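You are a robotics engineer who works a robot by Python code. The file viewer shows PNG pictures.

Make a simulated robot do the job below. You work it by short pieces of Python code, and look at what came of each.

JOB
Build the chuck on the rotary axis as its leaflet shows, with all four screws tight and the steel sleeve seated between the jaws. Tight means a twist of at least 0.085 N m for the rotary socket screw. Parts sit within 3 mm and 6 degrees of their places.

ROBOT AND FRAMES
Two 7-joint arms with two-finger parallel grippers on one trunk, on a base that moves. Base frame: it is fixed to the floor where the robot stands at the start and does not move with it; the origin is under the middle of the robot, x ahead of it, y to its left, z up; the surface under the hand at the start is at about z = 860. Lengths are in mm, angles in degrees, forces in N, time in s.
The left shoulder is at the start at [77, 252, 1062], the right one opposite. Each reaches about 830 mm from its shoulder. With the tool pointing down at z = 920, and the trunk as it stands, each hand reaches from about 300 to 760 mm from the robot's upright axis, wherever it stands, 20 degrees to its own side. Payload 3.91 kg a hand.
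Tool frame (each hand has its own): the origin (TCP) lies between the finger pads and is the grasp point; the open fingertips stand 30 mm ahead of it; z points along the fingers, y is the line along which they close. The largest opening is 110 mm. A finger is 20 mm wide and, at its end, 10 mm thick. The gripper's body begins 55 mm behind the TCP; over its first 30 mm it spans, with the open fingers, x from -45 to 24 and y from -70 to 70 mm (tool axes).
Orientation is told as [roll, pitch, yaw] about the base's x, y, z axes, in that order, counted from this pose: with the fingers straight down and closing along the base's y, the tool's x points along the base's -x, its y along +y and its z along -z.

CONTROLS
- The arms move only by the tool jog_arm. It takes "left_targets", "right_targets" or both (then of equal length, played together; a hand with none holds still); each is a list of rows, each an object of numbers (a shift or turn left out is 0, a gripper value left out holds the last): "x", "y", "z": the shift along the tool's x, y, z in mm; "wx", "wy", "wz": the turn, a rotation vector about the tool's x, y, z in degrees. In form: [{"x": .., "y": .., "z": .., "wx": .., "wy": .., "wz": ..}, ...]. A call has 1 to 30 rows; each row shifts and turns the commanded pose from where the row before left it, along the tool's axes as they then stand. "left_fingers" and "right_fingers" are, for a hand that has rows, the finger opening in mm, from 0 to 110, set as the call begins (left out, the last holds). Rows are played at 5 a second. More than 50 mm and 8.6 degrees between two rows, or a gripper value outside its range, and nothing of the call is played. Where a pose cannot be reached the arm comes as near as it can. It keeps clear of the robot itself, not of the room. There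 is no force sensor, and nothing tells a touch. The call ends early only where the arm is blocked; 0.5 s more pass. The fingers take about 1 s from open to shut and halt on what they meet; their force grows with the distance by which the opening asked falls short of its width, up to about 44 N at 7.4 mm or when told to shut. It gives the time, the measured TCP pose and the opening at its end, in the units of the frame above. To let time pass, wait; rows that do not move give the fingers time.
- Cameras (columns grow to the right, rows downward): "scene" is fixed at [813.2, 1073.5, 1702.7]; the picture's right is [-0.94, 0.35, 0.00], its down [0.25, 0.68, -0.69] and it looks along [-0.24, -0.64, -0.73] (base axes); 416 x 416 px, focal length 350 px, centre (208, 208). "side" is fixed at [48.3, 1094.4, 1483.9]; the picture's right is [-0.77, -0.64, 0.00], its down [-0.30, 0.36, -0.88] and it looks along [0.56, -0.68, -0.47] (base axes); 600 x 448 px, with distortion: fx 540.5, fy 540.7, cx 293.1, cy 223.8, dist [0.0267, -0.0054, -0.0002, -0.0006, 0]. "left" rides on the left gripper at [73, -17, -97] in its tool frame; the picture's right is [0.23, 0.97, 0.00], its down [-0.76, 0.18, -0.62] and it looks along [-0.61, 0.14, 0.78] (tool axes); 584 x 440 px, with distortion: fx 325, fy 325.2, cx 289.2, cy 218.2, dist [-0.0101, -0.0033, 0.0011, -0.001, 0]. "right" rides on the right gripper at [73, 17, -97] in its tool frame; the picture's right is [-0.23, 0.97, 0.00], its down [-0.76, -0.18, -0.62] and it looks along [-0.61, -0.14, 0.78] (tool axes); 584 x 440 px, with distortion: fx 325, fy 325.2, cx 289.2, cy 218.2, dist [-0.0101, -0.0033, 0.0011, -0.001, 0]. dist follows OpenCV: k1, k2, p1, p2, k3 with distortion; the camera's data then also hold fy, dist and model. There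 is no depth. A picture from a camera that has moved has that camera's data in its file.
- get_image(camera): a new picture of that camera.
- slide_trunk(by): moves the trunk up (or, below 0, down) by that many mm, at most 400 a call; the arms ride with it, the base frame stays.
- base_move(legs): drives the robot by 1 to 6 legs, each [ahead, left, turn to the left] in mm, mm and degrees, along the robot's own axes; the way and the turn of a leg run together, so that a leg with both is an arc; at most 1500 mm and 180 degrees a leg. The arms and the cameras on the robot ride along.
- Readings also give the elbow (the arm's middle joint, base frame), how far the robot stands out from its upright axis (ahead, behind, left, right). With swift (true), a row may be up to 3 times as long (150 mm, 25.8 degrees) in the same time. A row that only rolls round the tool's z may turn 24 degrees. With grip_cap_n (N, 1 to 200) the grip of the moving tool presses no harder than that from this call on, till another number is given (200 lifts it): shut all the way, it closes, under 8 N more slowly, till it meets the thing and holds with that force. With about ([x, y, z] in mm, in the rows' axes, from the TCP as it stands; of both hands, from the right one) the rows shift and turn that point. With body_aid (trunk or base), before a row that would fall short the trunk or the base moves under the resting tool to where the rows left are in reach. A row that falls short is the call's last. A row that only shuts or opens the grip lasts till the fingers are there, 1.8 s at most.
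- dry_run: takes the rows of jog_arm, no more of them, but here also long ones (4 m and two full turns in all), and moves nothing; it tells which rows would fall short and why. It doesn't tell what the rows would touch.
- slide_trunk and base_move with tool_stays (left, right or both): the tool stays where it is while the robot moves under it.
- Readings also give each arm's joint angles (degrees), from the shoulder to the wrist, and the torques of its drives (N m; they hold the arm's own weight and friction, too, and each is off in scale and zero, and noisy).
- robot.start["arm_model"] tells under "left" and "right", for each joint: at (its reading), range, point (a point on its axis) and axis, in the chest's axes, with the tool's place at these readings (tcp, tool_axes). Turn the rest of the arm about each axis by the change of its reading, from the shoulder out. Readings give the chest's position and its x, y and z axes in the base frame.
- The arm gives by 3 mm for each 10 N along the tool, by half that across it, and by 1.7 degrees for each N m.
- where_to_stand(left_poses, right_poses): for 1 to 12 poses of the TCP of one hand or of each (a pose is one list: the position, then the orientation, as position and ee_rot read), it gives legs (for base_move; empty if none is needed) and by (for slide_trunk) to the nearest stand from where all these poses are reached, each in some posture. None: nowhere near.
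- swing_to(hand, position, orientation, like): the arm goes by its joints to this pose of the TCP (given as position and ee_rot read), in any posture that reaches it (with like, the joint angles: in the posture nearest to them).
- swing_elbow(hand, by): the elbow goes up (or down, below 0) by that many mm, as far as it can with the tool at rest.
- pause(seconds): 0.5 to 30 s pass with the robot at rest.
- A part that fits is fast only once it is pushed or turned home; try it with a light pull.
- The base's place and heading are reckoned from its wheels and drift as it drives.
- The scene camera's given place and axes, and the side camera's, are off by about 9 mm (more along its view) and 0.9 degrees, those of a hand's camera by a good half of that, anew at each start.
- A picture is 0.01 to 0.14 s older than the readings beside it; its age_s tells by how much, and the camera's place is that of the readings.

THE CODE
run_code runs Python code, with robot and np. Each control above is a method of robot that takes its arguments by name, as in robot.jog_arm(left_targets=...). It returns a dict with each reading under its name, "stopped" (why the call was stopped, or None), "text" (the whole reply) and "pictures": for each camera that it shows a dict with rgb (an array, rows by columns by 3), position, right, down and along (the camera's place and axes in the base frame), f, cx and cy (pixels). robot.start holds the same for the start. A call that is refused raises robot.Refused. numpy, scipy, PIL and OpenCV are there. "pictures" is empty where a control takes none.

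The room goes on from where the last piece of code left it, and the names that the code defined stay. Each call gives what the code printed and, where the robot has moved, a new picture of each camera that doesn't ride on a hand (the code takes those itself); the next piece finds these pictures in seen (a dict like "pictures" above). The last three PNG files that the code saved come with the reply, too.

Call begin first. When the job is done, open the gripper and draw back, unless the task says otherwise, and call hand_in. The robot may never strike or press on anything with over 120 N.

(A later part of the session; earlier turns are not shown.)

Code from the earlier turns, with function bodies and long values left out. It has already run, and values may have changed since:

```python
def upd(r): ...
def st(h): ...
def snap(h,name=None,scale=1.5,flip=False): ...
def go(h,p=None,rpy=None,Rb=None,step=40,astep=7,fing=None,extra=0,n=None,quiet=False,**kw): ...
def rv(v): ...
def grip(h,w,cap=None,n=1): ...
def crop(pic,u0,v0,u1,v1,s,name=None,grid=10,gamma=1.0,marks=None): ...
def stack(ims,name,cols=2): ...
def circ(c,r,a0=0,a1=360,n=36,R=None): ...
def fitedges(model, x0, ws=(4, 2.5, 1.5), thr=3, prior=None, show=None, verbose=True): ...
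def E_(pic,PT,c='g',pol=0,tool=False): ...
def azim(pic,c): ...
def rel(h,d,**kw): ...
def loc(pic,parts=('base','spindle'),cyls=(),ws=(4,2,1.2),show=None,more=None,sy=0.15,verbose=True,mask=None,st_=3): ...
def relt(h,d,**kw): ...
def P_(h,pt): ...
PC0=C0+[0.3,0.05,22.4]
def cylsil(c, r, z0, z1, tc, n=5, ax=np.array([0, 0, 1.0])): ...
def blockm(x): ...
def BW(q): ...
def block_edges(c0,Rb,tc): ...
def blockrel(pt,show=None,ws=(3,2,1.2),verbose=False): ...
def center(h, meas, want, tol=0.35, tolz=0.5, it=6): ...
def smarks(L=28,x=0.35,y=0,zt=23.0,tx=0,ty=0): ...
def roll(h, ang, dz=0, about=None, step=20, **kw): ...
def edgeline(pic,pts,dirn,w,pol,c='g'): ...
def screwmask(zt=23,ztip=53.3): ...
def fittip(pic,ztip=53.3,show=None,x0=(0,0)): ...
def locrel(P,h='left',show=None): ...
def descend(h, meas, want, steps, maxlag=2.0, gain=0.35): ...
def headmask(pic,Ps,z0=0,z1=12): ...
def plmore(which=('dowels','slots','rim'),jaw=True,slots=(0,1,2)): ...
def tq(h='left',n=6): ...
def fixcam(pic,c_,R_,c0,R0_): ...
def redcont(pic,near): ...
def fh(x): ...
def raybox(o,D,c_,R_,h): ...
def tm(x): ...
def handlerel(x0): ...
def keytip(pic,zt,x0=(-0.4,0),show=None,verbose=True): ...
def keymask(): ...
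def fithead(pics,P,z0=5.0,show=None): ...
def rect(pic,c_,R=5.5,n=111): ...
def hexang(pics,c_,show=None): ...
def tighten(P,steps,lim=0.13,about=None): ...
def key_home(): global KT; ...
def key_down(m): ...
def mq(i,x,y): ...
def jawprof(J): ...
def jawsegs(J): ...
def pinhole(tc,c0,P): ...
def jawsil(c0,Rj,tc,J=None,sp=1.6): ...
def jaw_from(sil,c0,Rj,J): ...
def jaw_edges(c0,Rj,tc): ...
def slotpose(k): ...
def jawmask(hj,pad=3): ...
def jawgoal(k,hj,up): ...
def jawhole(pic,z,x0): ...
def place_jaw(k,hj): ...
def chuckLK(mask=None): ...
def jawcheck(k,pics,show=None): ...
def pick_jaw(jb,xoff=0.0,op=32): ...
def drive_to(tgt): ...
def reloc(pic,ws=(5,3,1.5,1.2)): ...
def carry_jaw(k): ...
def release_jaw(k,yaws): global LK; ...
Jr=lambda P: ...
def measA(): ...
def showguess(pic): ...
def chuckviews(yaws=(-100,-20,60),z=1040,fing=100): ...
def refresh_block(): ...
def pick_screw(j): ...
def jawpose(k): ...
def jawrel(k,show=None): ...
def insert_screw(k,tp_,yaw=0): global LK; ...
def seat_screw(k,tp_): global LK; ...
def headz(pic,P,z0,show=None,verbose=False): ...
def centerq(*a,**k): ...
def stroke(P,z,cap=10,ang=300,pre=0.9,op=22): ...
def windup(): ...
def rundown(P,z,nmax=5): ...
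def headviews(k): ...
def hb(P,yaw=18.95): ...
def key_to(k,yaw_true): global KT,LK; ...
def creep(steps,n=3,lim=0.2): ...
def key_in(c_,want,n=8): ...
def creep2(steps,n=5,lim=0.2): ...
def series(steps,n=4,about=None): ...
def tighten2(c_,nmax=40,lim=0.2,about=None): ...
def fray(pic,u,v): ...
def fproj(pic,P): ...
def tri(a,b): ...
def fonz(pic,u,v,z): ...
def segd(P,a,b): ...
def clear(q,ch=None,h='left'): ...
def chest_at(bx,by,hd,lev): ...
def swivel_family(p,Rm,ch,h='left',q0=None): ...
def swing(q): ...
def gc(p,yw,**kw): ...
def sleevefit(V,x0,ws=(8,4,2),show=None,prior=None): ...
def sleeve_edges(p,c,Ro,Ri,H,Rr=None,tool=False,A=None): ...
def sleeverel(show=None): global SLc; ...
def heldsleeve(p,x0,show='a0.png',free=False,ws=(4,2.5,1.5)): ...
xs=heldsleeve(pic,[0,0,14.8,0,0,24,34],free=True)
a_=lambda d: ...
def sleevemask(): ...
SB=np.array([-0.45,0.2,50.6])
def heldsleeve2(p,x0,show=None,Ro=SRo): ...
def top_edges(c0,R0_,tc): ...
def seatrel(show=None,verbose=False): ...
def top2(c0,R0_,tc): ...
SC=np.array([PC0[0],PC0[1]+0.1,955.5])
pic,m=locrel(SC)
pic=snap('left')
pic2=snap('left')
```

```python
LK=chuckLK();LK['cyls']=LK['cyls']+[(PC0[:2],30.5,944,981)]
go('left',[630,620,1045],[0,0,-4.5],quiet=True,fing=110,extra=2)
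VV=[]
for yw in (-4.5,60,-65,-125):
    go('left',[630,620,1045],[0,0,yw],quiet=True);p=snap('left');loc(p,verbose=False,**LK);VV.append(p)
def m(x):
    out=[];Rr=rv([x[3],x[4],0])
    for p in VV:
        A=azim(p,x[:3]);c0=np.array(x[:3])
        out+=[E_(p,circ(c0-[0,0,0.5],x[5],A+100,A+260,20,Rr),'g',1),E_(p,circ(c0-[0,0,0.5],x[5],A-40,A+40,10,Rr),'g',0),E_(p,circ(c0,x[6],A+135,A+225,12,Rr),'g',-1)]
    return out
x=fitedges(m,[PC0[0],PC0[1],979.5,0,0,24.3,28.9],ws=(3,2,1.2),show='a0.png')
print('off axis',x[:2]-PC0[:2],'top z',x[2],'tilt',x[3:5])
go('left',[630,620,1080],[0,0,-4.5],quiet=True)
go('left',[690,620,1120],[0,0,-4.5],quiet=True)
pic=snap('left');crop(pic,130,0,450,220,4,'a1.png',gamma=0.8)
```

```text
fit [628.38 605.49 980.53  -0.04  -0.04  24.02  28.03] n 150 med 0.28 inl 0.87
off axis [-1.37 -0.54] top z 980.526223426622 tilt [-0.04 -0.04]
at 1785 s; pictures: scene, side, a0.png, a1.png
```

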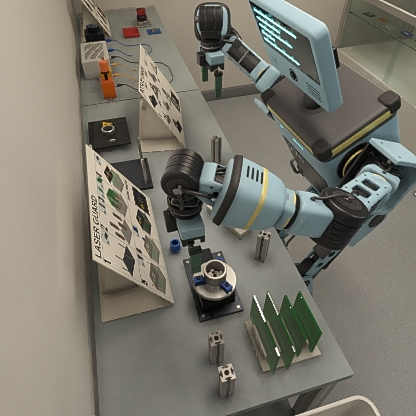

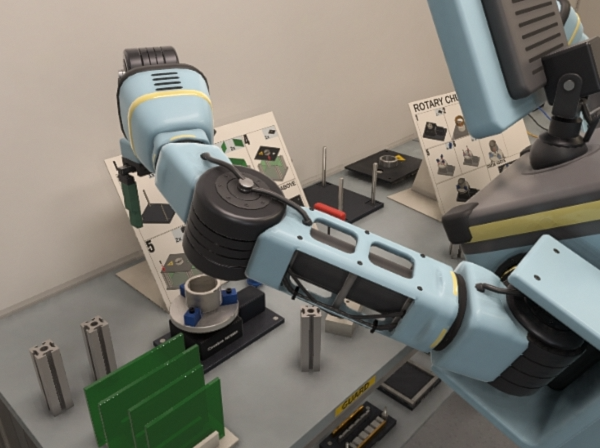

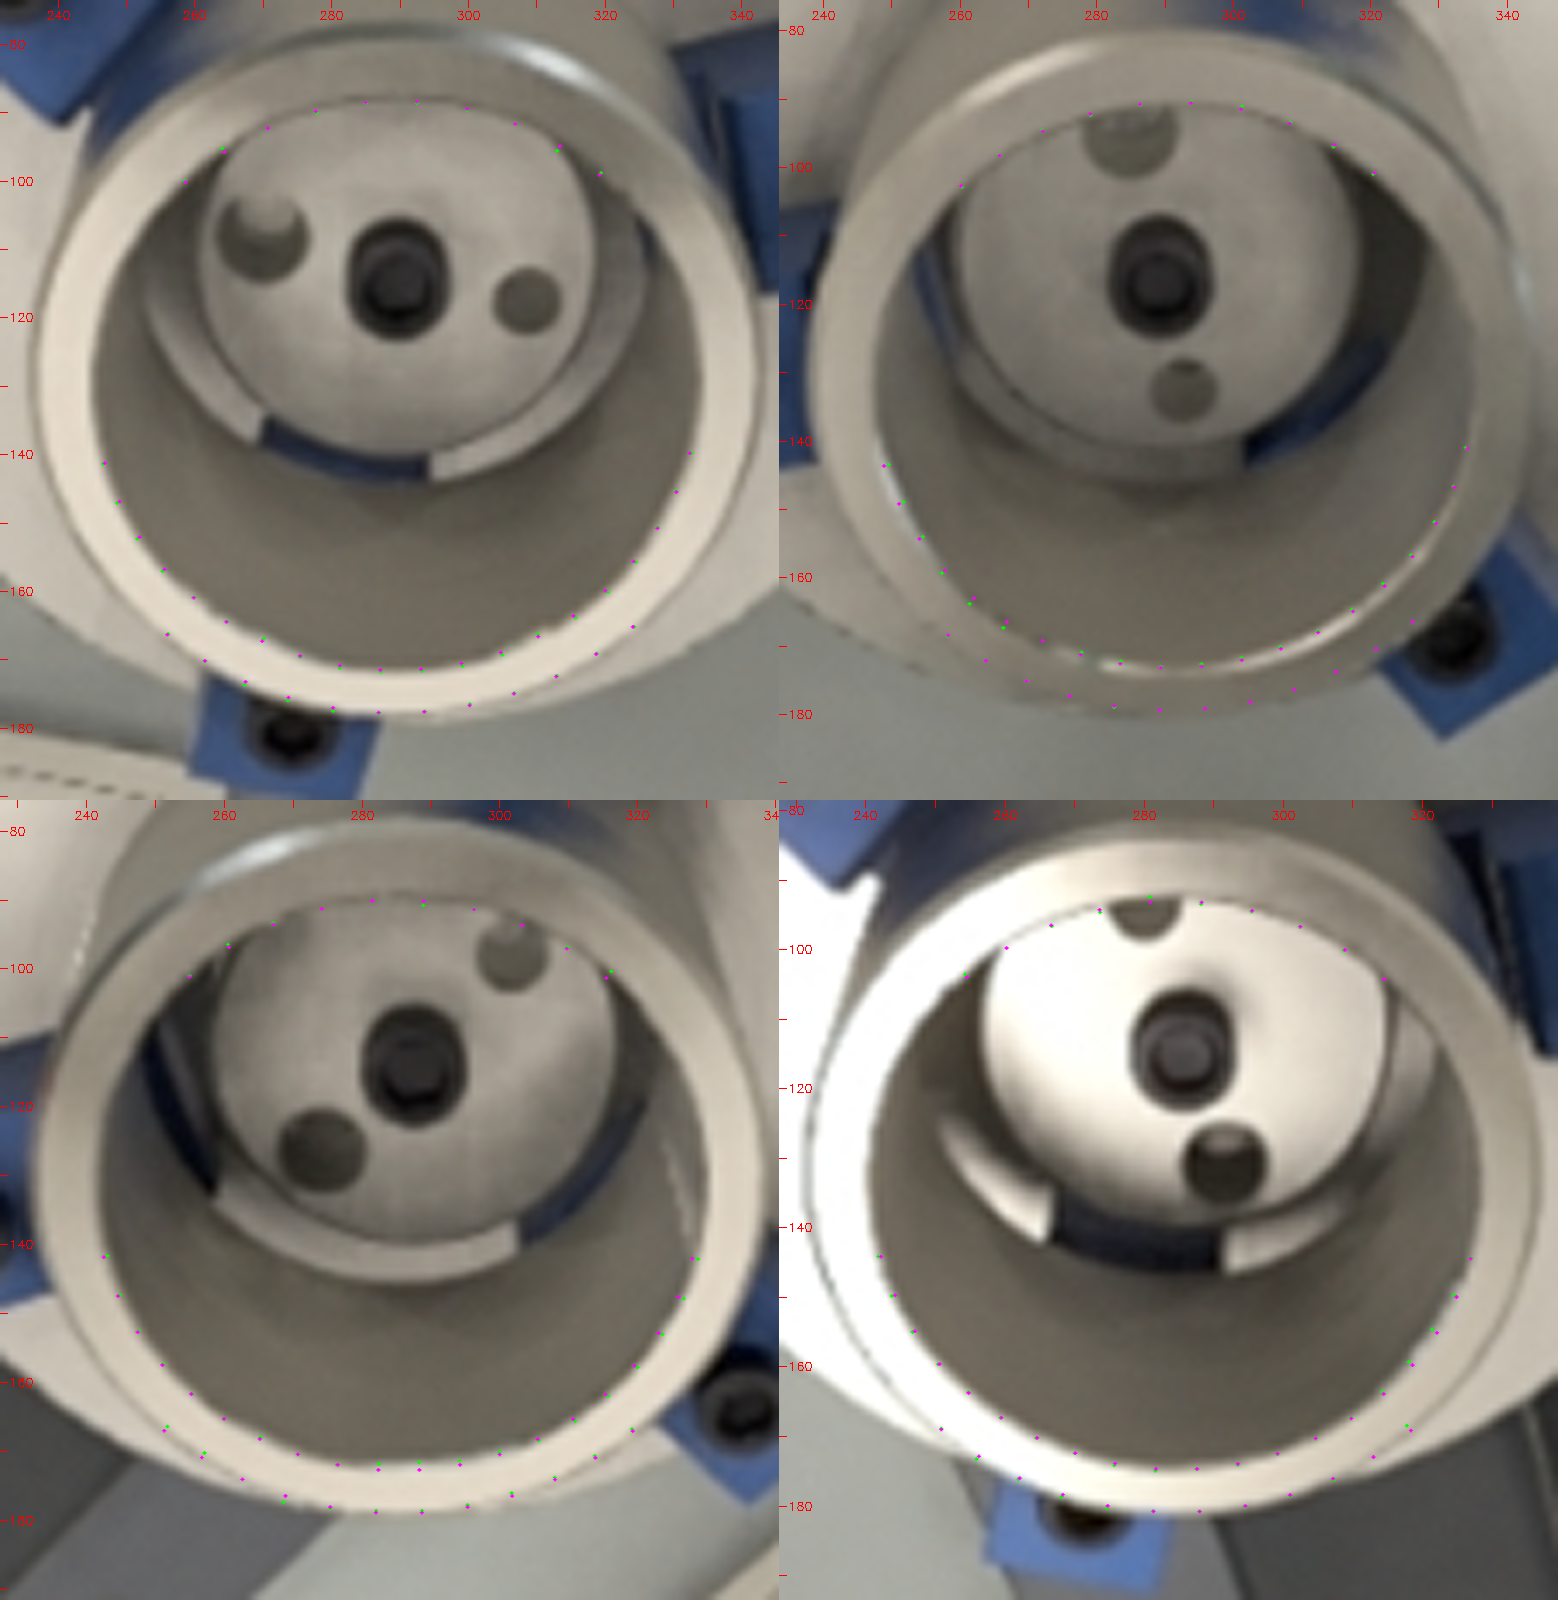

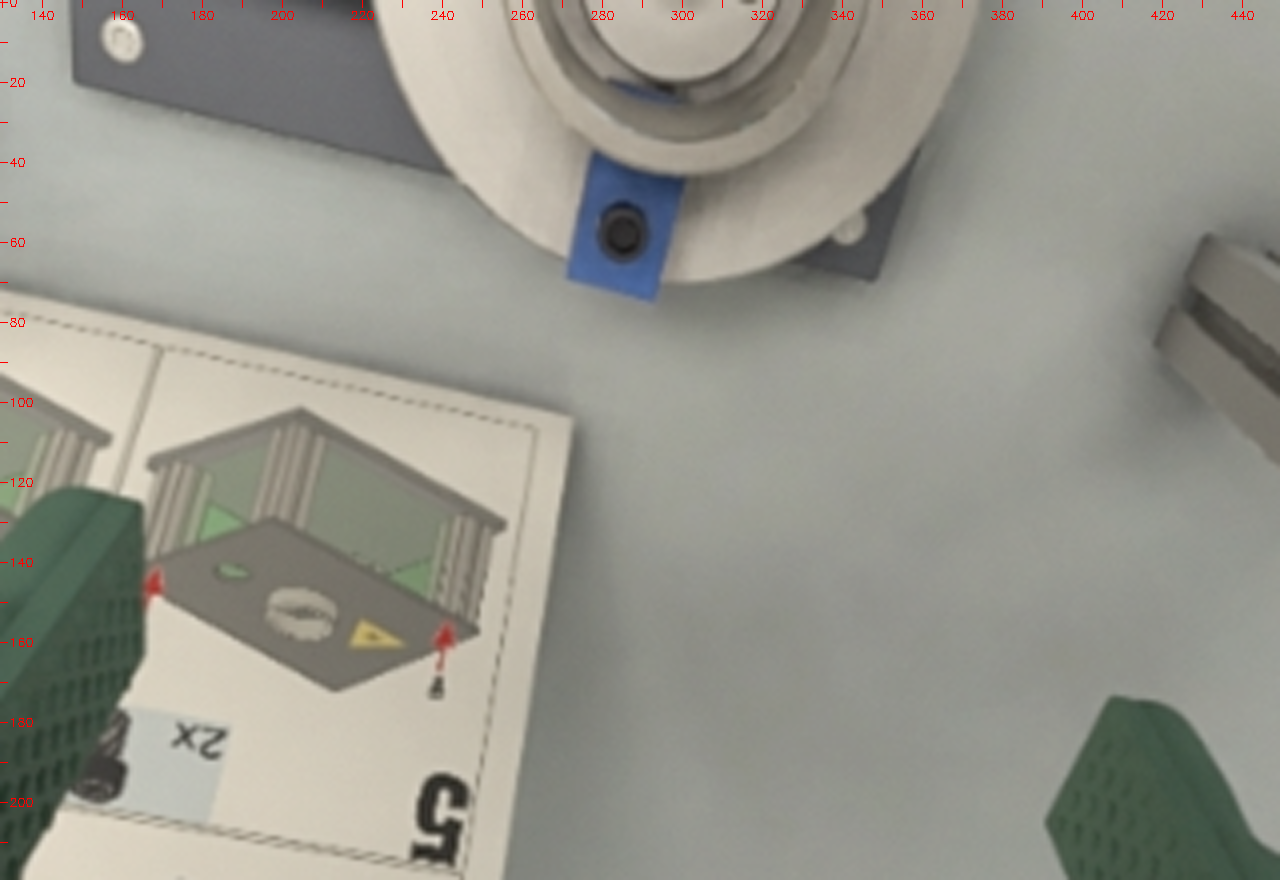

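```python
go('left',[560,580,1130],[0,0,-4.5],quiet=True)
pic=snap('left');crop(pic,130,40,480,280,3.5,'a1.png',gamma=0.8)
go('left',[450,540,1140],[0,0,0],quiet=True)
drive_to([-120,332])
upd(robot.pause(seconds=3));st('left');st('right')
sc=snap('scene');s0=robot.start['pictures']['scene']
stack([crop(p,60,0,370,416,2.6,grid=0) for p in (s0,sc)],'a0.png',2)
```

```text
None [-110.8, 338.6, 0.4] 1789.0 []
left [257.1, 542.0, 1138.0] [-0.1, -0.3, 0.0] grip 109.8 J [154.9, 49.0, -85.4, 118.0, 125.3, -105.0, 74.4] t 1792.0
right [217.9, 34.8, 1170.7] [0.7, 0.0, 0.1] grip 109.7 J [161.7, 63.8, -84.6, 119.6, 130.3, -115.2, 66.2] t 1792.0
at 1792 s; pictures: scene, side, a1.png, a0.png
```

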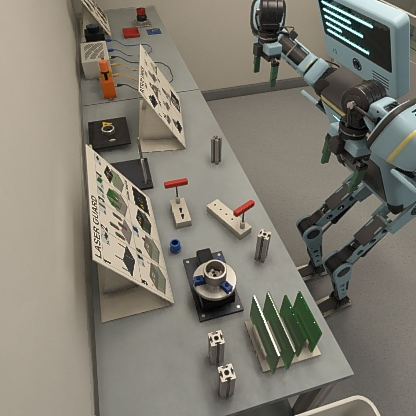

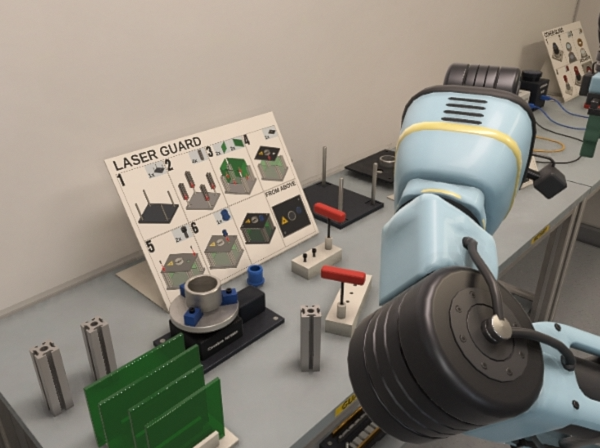

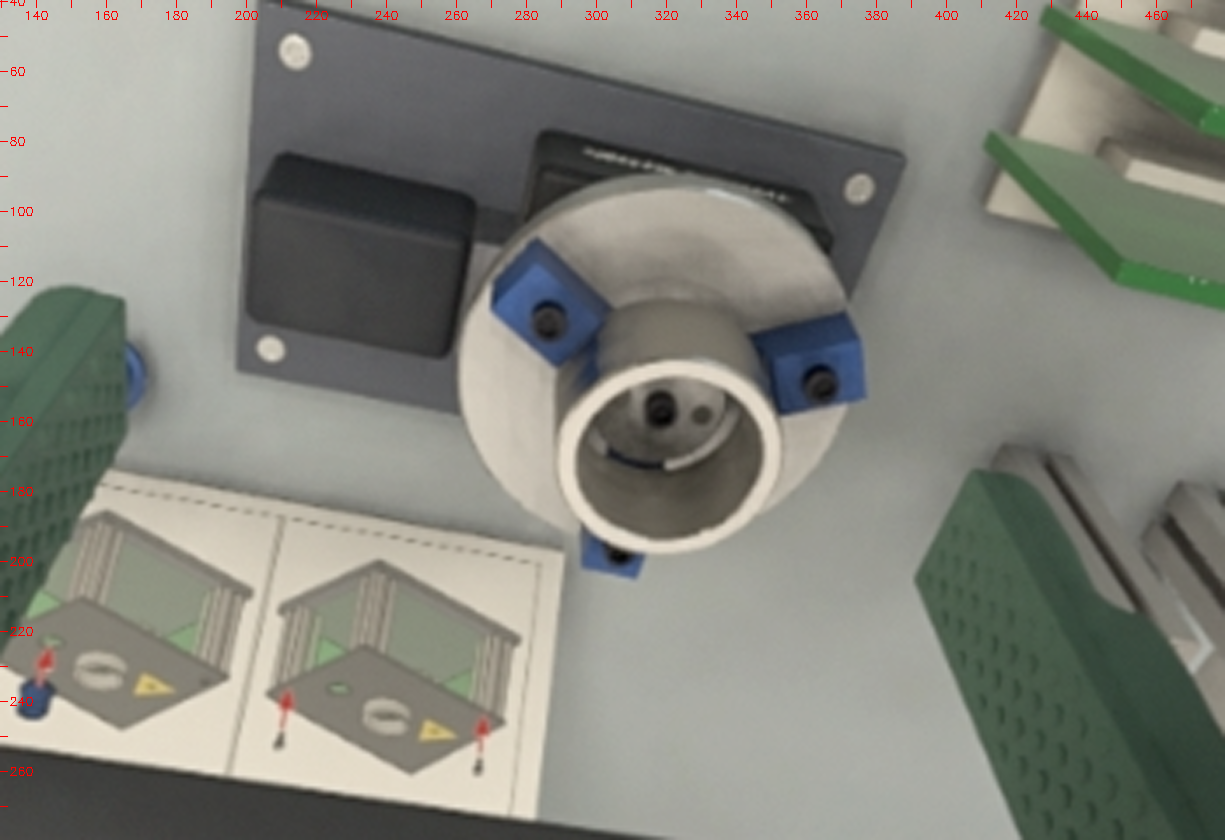

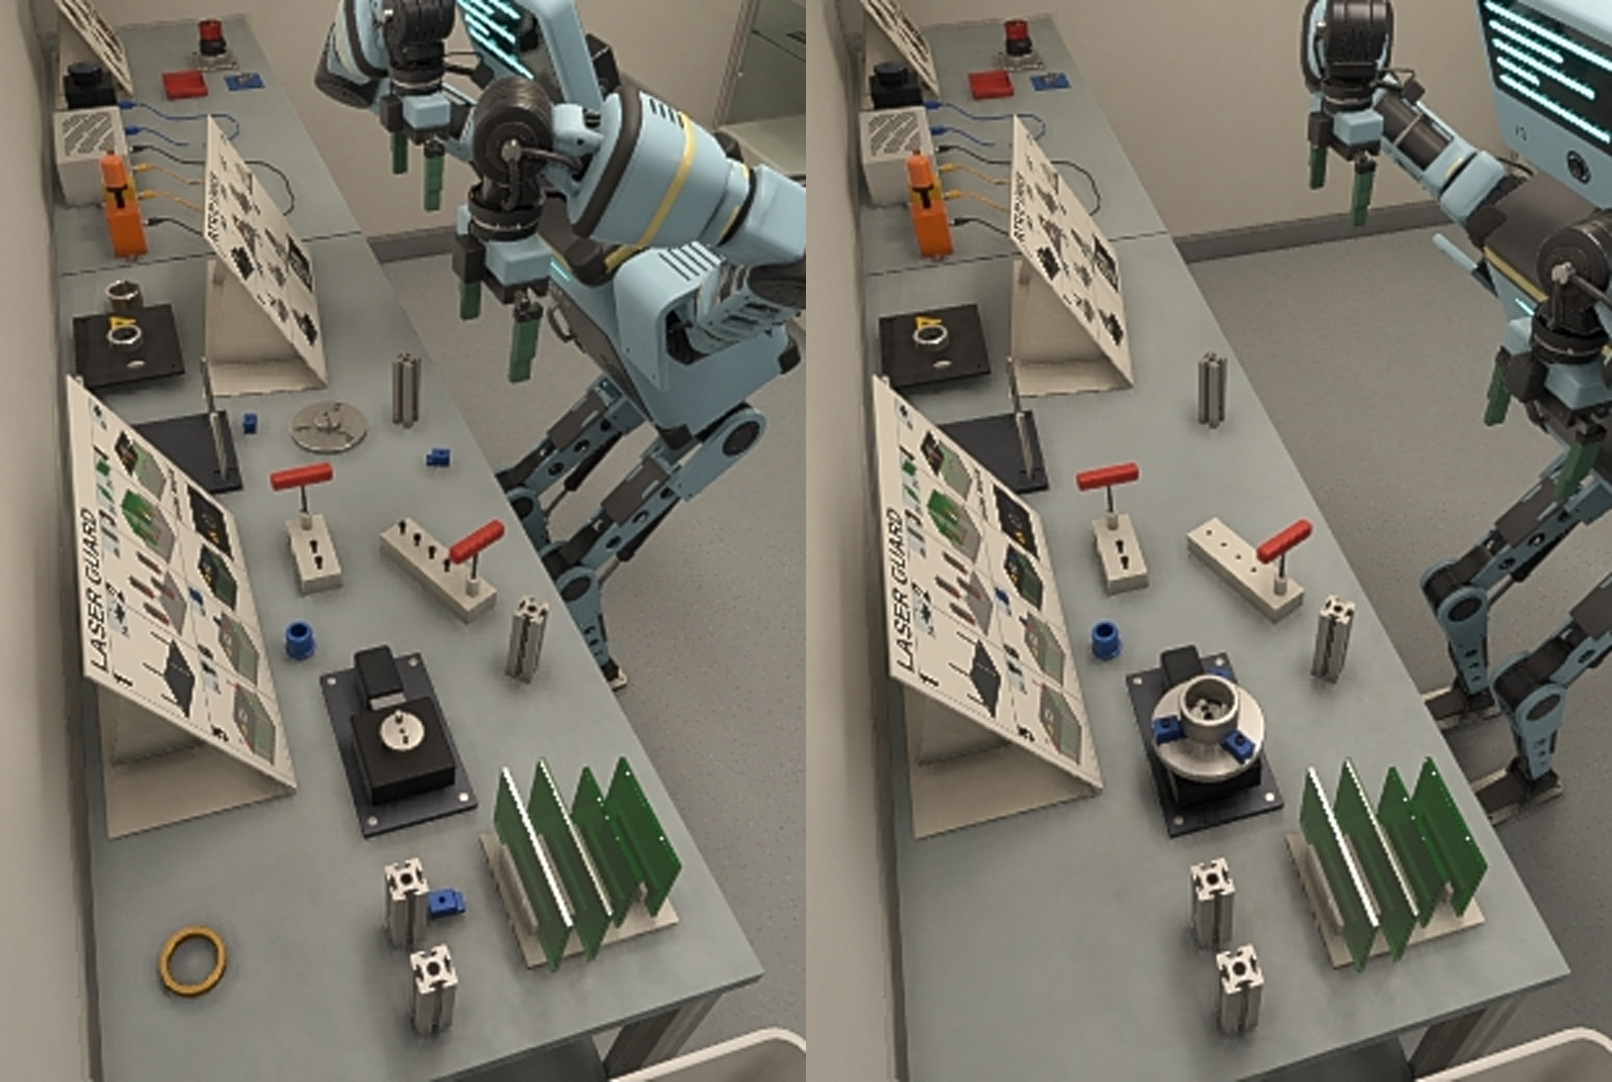

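Request:
hand_in()

```text
Handed in.
```

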